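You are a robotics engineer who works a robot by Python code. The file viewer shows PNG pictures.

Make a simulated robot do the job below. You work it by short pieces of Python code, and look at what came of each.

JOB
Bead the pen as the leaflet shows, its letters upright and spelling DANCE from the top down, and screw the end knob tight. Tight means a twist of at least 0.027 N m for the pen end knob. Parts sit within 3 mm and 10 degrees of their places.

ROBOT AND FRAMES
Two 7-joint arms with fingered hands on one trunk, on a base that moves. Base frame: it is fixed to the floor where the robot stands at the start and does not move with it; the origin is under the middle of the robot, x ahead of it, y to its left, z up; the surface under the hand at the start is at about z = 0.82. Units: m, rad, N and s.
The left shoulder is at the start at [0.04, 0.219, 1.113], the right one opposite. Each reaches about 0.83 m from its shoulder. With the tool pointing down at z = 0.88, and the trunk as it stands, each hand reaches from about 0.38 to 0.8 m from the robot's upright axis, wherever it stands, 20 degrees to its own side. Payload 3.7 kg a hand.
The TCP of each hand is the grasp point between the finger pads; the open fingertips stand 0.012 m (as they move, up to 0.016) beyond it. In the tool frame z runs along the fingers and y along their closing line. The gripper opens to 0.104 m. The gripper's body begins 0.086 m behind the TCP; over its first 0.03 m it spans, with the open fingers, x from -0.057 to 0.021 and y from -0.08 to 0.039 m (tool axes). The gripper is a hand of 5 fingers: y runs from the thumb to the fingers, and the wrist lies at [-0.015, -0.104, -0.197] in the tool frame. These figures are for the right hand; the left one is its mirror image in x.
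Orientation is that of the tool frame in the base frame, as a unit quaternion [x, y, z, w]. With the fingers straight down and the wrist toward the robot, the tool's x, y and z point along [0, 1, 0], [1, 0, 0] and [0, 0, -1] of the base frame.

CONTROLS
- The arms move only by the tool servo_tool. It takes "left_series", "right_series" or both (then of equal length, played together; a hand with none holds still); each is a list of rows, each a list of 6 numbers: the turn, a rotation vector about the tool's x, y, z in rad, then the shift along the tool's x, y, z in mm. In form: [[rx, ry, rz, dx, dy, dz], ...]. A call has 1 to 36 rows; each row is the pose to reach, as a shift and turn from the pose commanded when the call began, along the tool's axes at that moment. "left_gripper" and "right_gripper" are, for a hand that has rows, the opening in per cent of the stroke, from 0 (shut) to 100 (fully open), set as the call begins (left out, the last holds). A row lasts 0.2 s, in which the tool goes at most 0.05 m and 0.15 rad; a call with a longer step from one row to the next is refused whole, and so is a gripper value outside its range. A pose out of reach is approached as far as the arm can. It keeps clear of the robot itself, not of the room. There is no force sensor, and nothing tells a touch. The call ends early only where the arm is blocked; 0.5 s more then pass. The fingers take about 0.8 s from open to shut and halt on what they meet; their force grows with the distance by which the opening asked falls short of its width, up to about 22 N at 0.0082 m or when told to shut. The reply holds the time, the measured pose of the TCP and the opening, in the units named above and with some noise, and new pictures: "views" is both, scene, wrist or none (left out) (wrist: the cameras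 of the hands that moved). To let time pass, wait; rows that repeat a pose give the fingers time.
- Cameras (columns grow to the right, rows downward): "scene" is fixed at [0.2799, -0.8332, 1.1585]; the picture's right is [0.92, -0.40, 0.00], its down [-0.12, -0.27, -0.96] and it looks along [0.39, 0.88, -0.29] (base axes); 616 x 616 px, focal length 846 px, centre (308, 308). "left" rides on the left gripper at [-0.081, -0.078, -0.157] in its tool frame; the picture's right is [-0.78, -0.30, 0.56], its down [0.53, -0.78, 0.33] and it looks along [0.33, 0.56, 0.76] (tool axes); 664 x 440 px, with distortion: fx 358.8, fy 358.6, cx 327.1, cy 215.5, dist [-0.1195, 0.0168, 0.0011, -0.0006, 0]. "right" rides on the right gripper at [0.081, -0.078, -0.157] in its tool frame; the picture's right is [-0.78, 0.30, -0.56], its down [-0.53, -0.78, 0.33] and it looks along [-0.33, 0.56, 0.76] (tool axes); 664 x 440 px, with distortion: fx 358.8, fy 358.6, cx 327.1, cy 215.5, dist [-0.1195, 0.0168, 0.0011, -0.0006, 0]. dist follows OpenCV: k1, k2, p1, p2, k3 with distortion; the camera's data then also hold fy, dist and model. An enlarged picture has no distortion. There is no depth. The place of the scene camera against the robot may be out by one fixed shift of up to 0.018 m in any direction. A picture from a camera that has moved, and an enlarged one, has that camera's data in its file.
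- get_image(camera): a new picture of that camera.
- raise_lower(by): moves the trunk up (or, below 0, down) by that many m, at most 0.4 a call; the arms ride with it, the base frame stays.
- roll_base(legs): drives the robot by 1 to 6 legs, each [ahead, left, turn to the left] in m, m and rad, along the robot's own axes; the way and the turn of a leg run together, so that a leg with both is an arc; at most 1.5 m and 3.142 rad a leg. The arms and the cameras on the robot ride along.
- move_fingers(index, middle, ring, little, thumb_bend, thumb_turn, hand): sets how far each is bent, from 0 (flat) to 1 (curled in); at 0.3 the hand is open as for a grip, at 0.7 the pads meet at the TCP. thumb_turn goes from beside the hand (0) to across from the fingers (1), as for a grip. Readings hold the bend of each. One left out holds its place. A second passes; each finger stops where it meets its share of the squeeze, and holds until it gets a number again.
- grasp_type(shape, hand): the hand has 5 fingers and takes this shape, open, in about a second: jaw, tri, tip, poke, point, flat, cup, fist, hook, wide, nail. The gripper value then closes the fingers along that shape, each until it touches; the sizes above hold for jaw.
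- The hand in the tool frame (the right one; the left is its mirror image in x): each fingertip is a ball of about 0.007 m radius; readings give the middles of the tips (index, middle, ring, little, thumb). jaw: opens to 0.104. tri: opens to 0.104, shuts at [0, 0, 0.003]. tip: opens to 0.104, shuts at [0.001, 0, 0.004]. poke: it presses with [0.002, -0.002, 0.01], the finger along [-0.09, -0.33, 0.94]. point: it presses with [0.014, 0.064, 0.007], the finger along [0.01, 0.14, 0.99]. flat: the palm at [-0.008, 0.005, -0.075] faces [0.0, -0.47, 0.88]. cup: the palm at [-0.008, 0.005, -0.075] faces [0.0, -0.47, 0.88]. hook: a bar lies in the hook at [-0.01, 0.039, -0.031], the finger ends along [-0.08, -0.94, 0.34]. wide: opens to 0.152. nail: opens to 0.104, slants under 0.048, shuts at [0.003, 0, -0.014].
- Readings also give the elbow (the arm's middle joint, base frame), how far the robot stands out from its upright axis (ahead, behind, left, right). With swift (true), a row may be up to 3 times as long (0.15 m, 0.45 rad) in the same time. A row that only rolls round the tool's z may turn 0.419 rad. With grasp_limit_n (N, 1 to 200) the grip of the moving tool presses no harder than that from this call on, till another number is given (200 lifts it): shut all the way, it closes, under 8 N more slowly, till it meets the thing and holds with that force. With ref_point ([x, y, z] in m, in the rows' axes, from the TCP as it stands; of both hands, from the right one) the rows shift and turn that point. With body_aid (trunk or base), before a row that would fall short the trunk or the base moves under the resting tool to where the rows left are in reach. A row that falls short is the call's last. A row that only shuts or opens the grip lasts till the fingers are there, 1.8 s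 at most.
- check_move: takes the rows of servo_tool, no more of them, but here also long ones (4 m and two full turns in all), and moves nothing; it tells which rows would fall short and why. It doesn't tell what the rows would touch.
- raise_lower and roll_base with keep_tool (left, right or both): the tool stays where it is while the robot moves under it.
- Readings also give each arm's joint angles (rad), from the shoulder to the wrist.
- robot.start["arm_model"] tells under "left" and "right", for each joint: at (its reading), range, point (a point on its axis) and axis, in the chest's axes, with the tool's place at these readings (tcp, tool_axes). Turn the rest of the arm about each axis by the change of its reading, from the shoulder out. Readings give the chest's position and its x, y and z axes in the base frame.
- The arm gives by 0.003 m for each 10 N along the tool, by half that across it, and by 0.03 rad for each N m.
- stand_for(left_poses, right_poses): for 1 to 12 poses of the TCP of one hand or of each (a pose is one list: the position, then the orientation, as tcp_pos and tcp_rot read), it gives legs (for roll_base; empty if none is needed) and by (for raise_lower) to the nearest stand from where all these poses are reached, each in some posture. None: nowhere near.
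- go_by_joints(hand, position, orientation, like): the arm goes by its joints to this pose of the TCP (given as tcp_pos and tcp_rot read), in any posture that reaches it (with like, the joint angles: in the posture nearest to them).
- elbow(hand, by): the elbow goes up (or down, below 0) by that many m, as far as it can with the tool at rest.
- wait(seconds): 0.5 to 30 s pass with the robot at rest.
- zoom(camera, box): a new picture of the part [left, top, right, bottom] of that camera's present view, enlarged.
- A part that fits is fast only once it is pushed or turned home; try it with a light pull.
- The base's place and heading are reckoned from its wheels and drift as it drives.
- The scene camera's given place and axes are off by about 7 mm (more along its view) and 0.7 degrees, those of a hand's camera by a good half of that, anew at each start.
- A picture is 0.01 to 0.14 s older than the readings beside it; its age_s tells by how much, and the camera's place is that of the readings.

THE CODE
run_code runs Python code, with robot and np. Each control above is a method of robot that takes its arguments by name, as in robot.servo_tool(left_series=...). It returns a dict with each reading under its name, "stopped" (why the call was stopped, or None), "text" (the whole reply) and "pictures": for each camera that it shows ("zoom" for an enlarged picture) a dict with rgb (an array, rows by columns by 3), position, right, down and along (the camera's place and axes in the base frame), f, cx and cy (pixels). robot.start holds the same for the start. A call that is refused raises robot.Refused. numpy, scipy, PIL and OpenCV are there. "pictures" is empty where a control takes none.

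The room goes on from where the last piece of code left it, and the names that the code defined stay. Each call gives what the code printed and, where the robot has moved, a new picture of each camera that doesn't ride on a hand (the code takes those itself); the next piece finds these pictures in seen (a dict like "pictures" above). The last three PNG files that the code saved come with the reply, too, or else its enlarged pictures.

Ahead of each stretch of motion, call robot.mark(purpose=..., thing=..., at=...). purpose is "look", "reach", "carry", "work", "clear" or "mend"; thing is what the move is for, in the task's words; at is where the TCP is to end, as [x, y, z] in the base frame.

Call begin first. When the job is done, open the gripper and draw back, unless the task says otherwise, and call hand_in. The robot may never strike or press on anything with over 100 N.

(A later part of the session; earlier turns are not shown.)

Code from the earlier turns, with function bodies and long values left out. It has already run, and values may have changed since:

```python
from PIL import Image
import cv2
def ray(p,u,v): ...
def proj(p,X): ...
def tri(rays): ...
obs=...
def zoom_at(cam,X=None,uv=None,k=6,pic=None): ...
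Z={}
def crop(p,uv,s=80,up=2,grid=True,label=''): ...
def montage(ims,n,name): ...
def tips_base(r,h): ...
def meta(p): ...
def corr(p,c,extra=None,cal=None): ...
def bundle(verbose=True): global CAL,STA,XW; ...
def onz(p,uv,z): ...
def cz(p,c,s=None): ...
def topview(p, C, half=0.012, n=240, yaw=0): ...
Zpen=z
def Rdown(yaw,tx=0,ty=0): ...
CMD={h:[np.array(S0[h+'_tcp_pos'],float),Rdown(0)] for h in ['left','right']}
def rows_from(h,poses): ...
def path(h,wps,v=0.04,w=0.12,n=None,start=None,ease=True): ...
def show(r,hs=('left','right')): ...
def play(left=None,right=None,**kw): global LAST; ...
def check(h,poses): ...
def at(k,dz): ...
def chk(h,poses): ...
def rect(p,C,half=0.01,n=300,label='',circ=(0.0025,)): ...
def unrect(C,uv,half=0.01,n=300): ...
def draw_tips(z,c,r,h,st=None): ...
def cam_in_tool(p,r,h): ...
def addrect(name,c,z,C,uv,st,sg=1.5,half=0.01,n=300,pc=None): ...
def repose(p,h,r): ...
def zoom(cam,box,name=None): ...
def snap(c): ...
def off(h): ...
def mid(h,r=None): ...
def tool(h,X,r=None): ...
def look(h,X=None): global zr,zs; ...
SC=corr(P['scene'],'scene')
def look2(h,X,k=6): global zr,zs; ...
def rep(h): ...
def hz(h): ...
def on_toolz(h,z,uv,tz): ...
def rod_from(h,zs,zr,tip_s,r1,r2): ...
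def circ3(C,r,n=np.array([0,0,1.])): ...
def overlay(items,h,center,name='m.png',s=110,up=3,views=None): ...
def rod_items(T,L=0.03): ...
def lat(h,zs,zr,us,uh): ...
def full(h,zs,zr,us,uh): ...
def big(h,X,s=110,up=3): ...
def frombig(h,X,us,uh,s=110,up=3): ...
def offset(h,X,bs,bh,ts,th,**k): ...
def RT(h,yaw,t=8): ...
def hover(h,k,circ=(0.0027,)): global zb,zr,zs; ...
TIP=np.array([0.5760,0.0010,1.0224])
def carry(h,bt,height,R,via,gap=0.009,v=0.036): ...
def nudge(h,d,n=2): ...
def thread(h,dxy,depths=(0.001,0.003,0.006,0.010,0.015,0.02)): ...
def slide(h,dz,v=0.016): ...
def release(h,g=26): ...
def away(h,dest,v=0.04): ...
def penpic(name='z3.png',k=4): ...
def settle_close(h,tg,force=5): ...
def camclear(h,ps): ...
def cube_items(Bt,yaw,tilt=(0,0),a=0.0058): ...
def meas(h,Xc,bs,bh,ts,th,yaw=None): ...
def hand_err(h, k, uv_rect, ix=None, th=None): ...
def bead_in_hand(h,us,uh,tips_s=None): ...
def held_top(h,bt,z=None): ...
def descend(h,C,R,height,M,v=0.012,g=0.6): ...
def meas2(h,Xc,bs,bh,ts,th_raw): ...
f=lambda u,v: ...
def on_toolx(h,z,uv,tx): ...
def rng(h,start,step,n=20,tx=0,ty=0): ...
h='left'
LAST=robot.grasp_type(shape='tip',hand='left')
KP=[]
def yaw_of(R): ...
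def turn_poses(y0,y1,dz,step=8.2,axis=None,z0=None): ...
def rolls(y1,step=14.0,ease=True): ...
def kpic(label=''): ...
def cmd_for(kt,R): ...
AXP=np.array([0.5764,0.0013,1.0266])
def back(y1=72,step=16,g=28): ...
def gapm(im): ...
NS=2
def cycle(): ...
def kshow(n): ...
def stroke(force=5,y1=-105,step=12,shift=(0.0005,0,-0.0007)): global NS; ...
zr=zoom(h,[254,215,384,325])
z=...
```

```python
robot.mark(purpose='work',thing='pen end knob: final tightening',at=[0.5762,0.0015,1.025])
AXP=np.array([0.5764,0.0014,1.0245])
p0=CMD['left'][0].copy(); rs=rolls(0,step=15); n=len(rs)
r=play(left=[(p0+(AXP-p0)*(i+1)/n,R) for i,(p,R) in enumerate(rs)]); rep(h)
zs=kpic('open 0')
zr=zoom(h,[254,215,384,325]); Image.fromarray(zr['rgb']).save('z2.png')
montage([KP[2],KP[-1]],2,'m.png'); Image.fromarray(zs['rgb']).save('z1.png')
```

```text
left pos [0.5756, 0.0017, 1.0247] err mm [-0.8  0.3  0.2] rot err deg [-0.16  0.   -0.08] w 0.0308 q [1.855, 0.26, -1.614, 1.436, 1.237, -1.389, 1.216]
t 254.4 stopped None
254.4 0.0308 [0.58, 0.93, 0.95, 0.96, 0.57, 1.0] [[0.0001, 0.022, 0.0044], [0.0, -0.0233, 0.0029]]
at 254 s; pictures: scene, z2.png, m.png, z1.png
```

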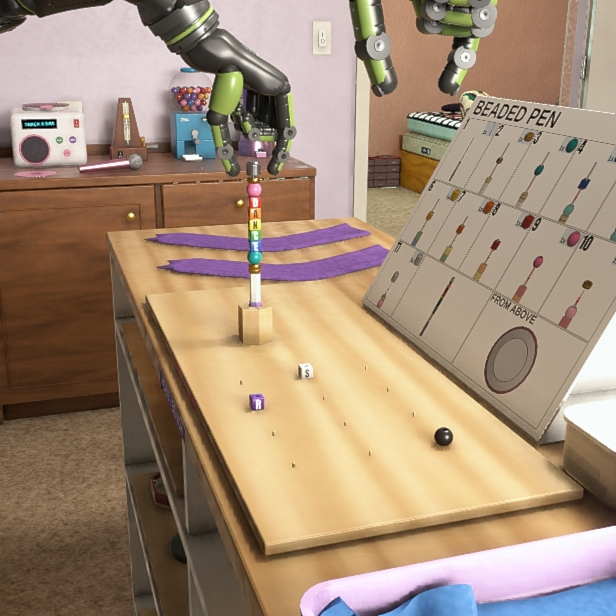

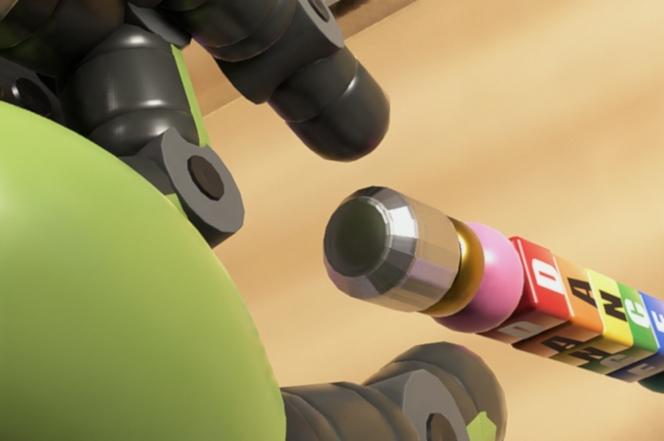

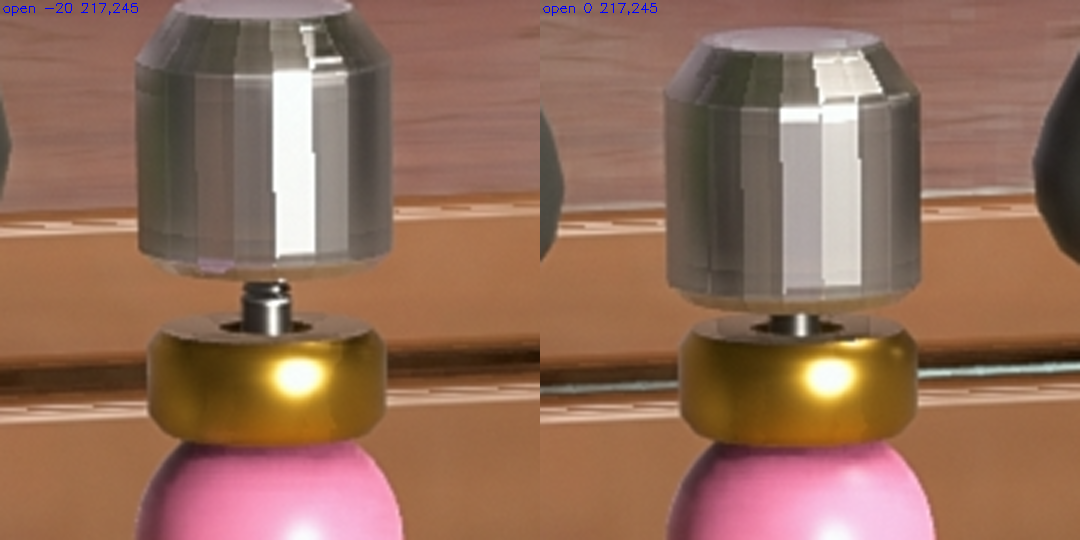

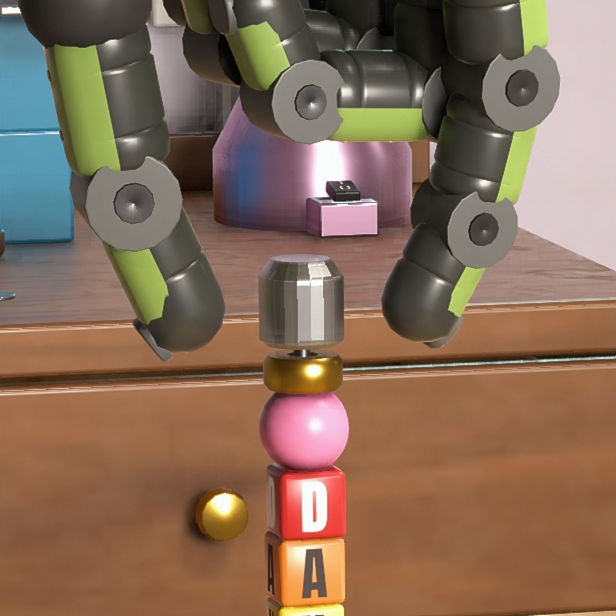

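```python
print(bead_in_hand(h,(301,259),(356,236))*1000)
TW=[]
def twpic(label):
    z=zoom('scene',[203,118,306,221]); a=crop(z,(301,305),s=70,up=3,label=label)
    zr=hz('left'); b=cv2.resize(zr['rgb'][100:400,300:600],(420,420),interpolation=cv2.INTER_CUBIC)
    z=zoom('scene',[203,240,306,343]); c=crop(z,(307,330),s=70,up=3)[100:330]
    TW.append(np.vstack([a,b,c]))
r=play(left=[tuple(CMD[h])]*3,left_gripper=0,grasp_limit_n=10); rep(h)
twpic('0')
for y in (-7,-14):
    r=play(left=[(CMD[h][0],Rdown(y+3.5)),(CMD[h][0],Rdown(y))]); rep(h); twpic(str(y))
montage(TW,3,'m.png')
```

```text
skew [0.0002 0.0002] mouth in tool [-1.2 -0.6 -5.7]
[-1.20651714 -0.55206631 -5.69672611]
left pos [0.5751, 0.0018, 1.0242] err mm [-1.3  0.4 -0.3] rot err deg [ 0.    0.   -0.16] w 0.0096 q [1.855, 0.26, -1.616, 1.44, 1.237, -1.391, 1.216]
t 256.3 stopped None
256.3 0.0096 [0.66, 0.98, 1.0, 1.0, 0.65, 1.0] [[-0.0013, 0.0109, 0.0039], [0.0004, -0.0131, 0.0026]]
left pos [0.5756, 0.0019, 1.0243] err mm [-0.8  0.5 -0.2] rot err deg [ 0.32 -0.02 -0.13] w 0.0095 q [1.84, 0.291, -1.593, 1.449, 1.255, -1.333, 1.086]
t 257.6 stopped None
257.6 0.0095 [0.66, 1.0, 1.0, 1.0, 0.65, 1.0] [[-0.0013, 0.0109, 0.0039], [-0.0004, -0.0141, 0.0031]]
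left pos [0.576, 0.0019, 1.0242] err mm [-0.4  0.5 -0.3] rot err deg [ 0.    0.   -0.13] w 0.0095 q [1.819, 0.323, -1.569, 1.457, 1.278, -1.274, 0.951]
t 258.5 stopped None
258.5 0.0095 [0.65, 1.0, 1.0, 1.0, 0.65, 1.0] [[-0.0013, 0.0109, 0.0039], [-0.0004, -0.0141, 0.0031]]
at 258 s; pictures: scene, m.png
```

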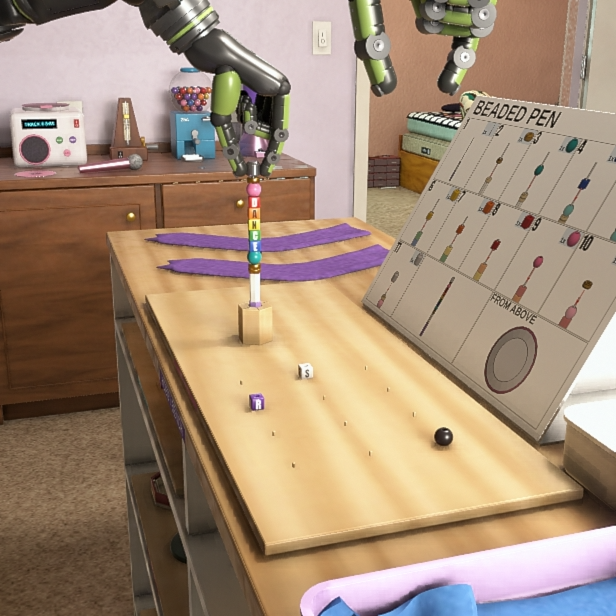

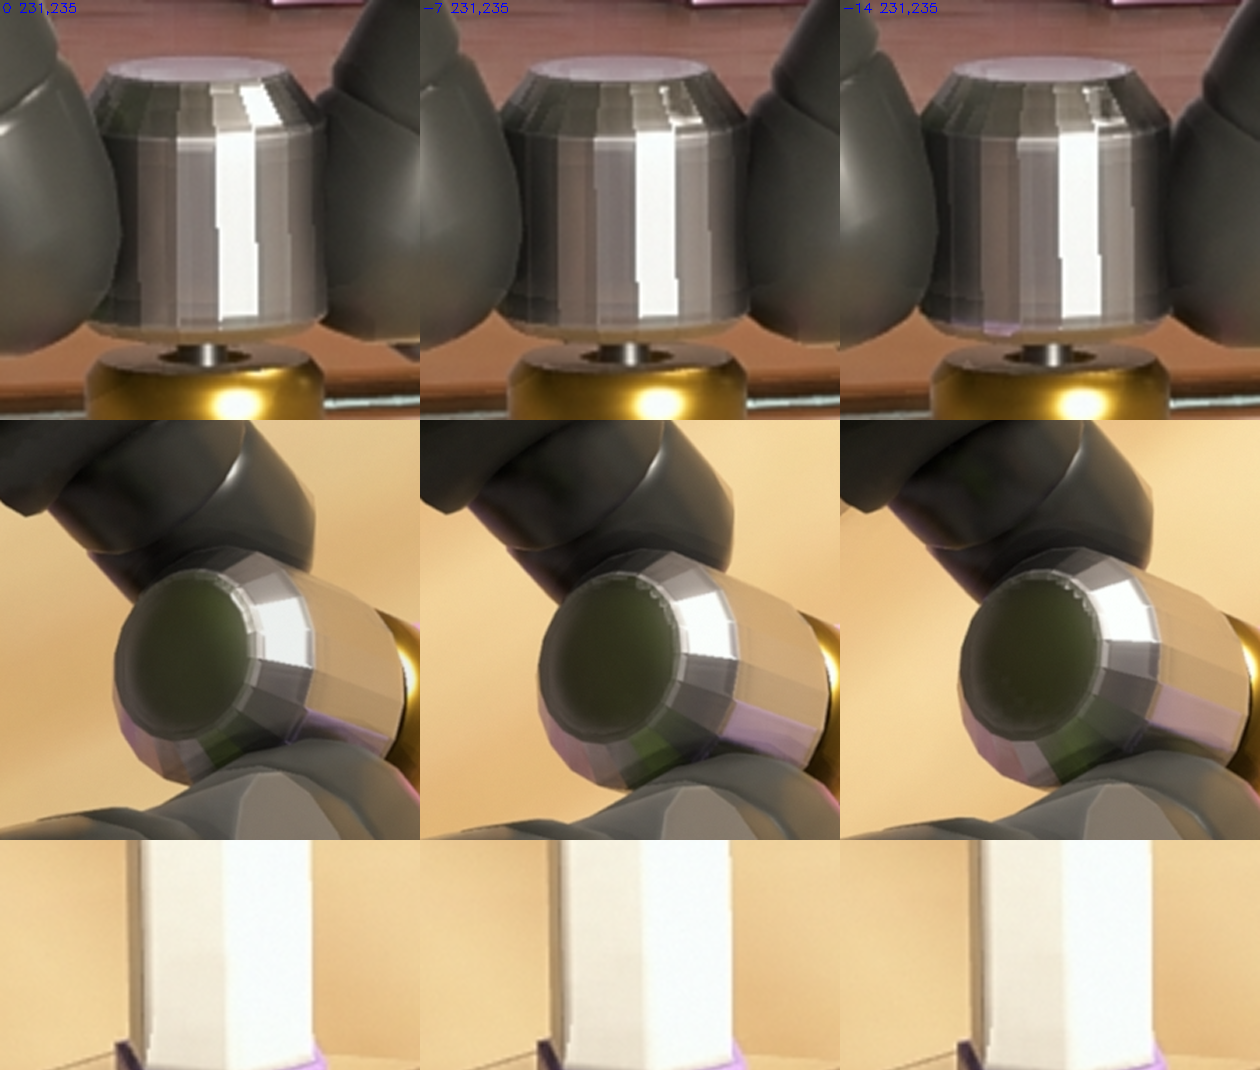

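```python
robot.mark(purpose='clear',thing='pen end knob',at=[0.5,0.18,1.12])
p,R=CMD[h]
ps=[(p,R)]+path(h,[(p+[-0.003,0.012,0.04],R),(np.array([0.50,0.18,1.12]),Rdown(-10))],v=0.035)
chk(h,ps)
r=play(left=ps,left_gripper=70); rep(h)
z=zoom_at('scene',X=TIP-[0,0,0.05],pic=SC,k=4); Image.fromarray(z['rgb']).save('z1.png')
z=zoom('scene',[203,118,306,221]); a=crop(z,(301,305),s=70,up=3,label='final')
zl=zoom('scene',[388,255,491,358]); Image.fromarray(cv2.resize(zl['rgb'][90:330,250:450],None,fx=3,fy=3,interpolation=cv2.INTER_CUBIC)).save('z2.png')
montage([TW[0][:420],a],2,'m.png')
```

```text
left every row is in reach
left pos [0.4989, 0.1792, 1.1196] err mm [-1.1 -0.8 -0.4] rot err deg [-0.01 -0.16 -0.14] w 0.073 q [2.011, 0.841, -1.466, 1.806, 1.489, -1.47, 0.813]
t 261.9 stopped None
261.9 0.073 [0.42, 0.93, 0.95, 0.96, 0.4, 1.0] [[-0.0004, 0.0429, 0.0038], [0.0002, -0.0442, 0.0034]]
at 262 s; pictures: scene, z1.png, z2.png, m.png
```

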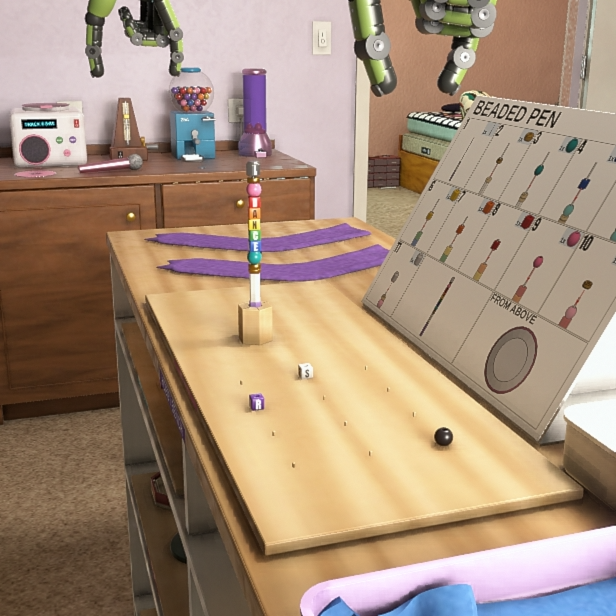

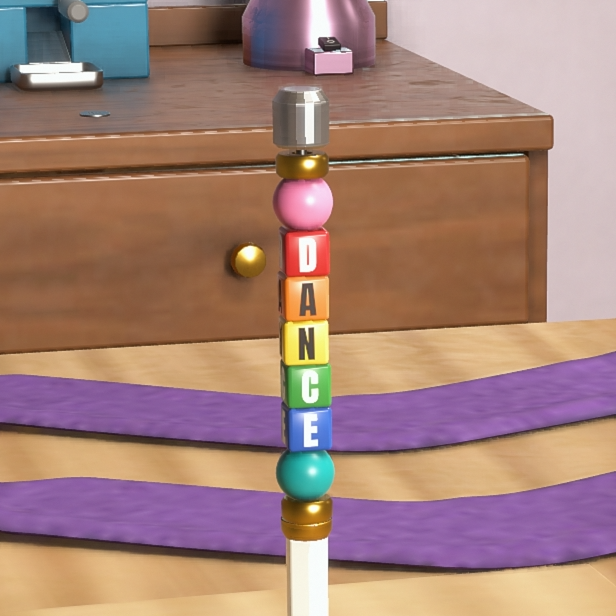

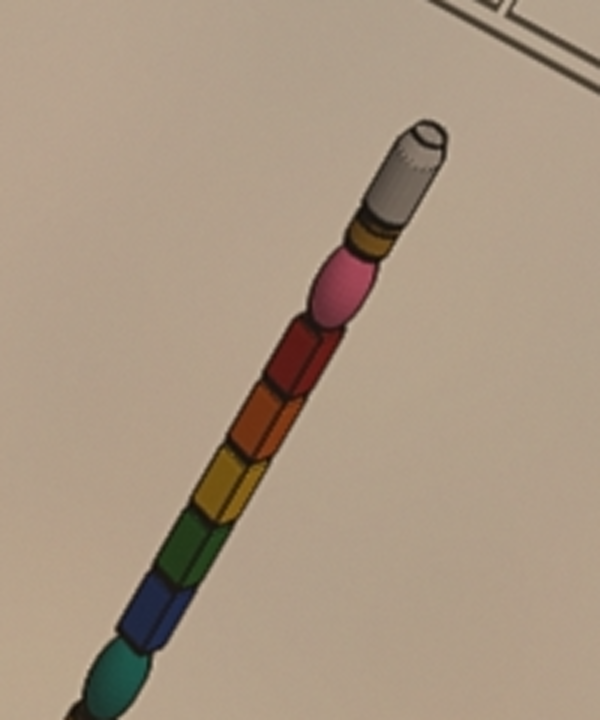

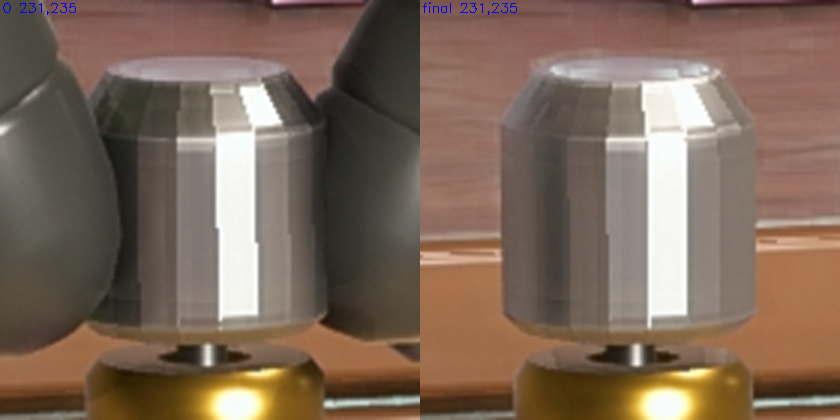

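Request:
hand_in()

```text
Handed in.
```

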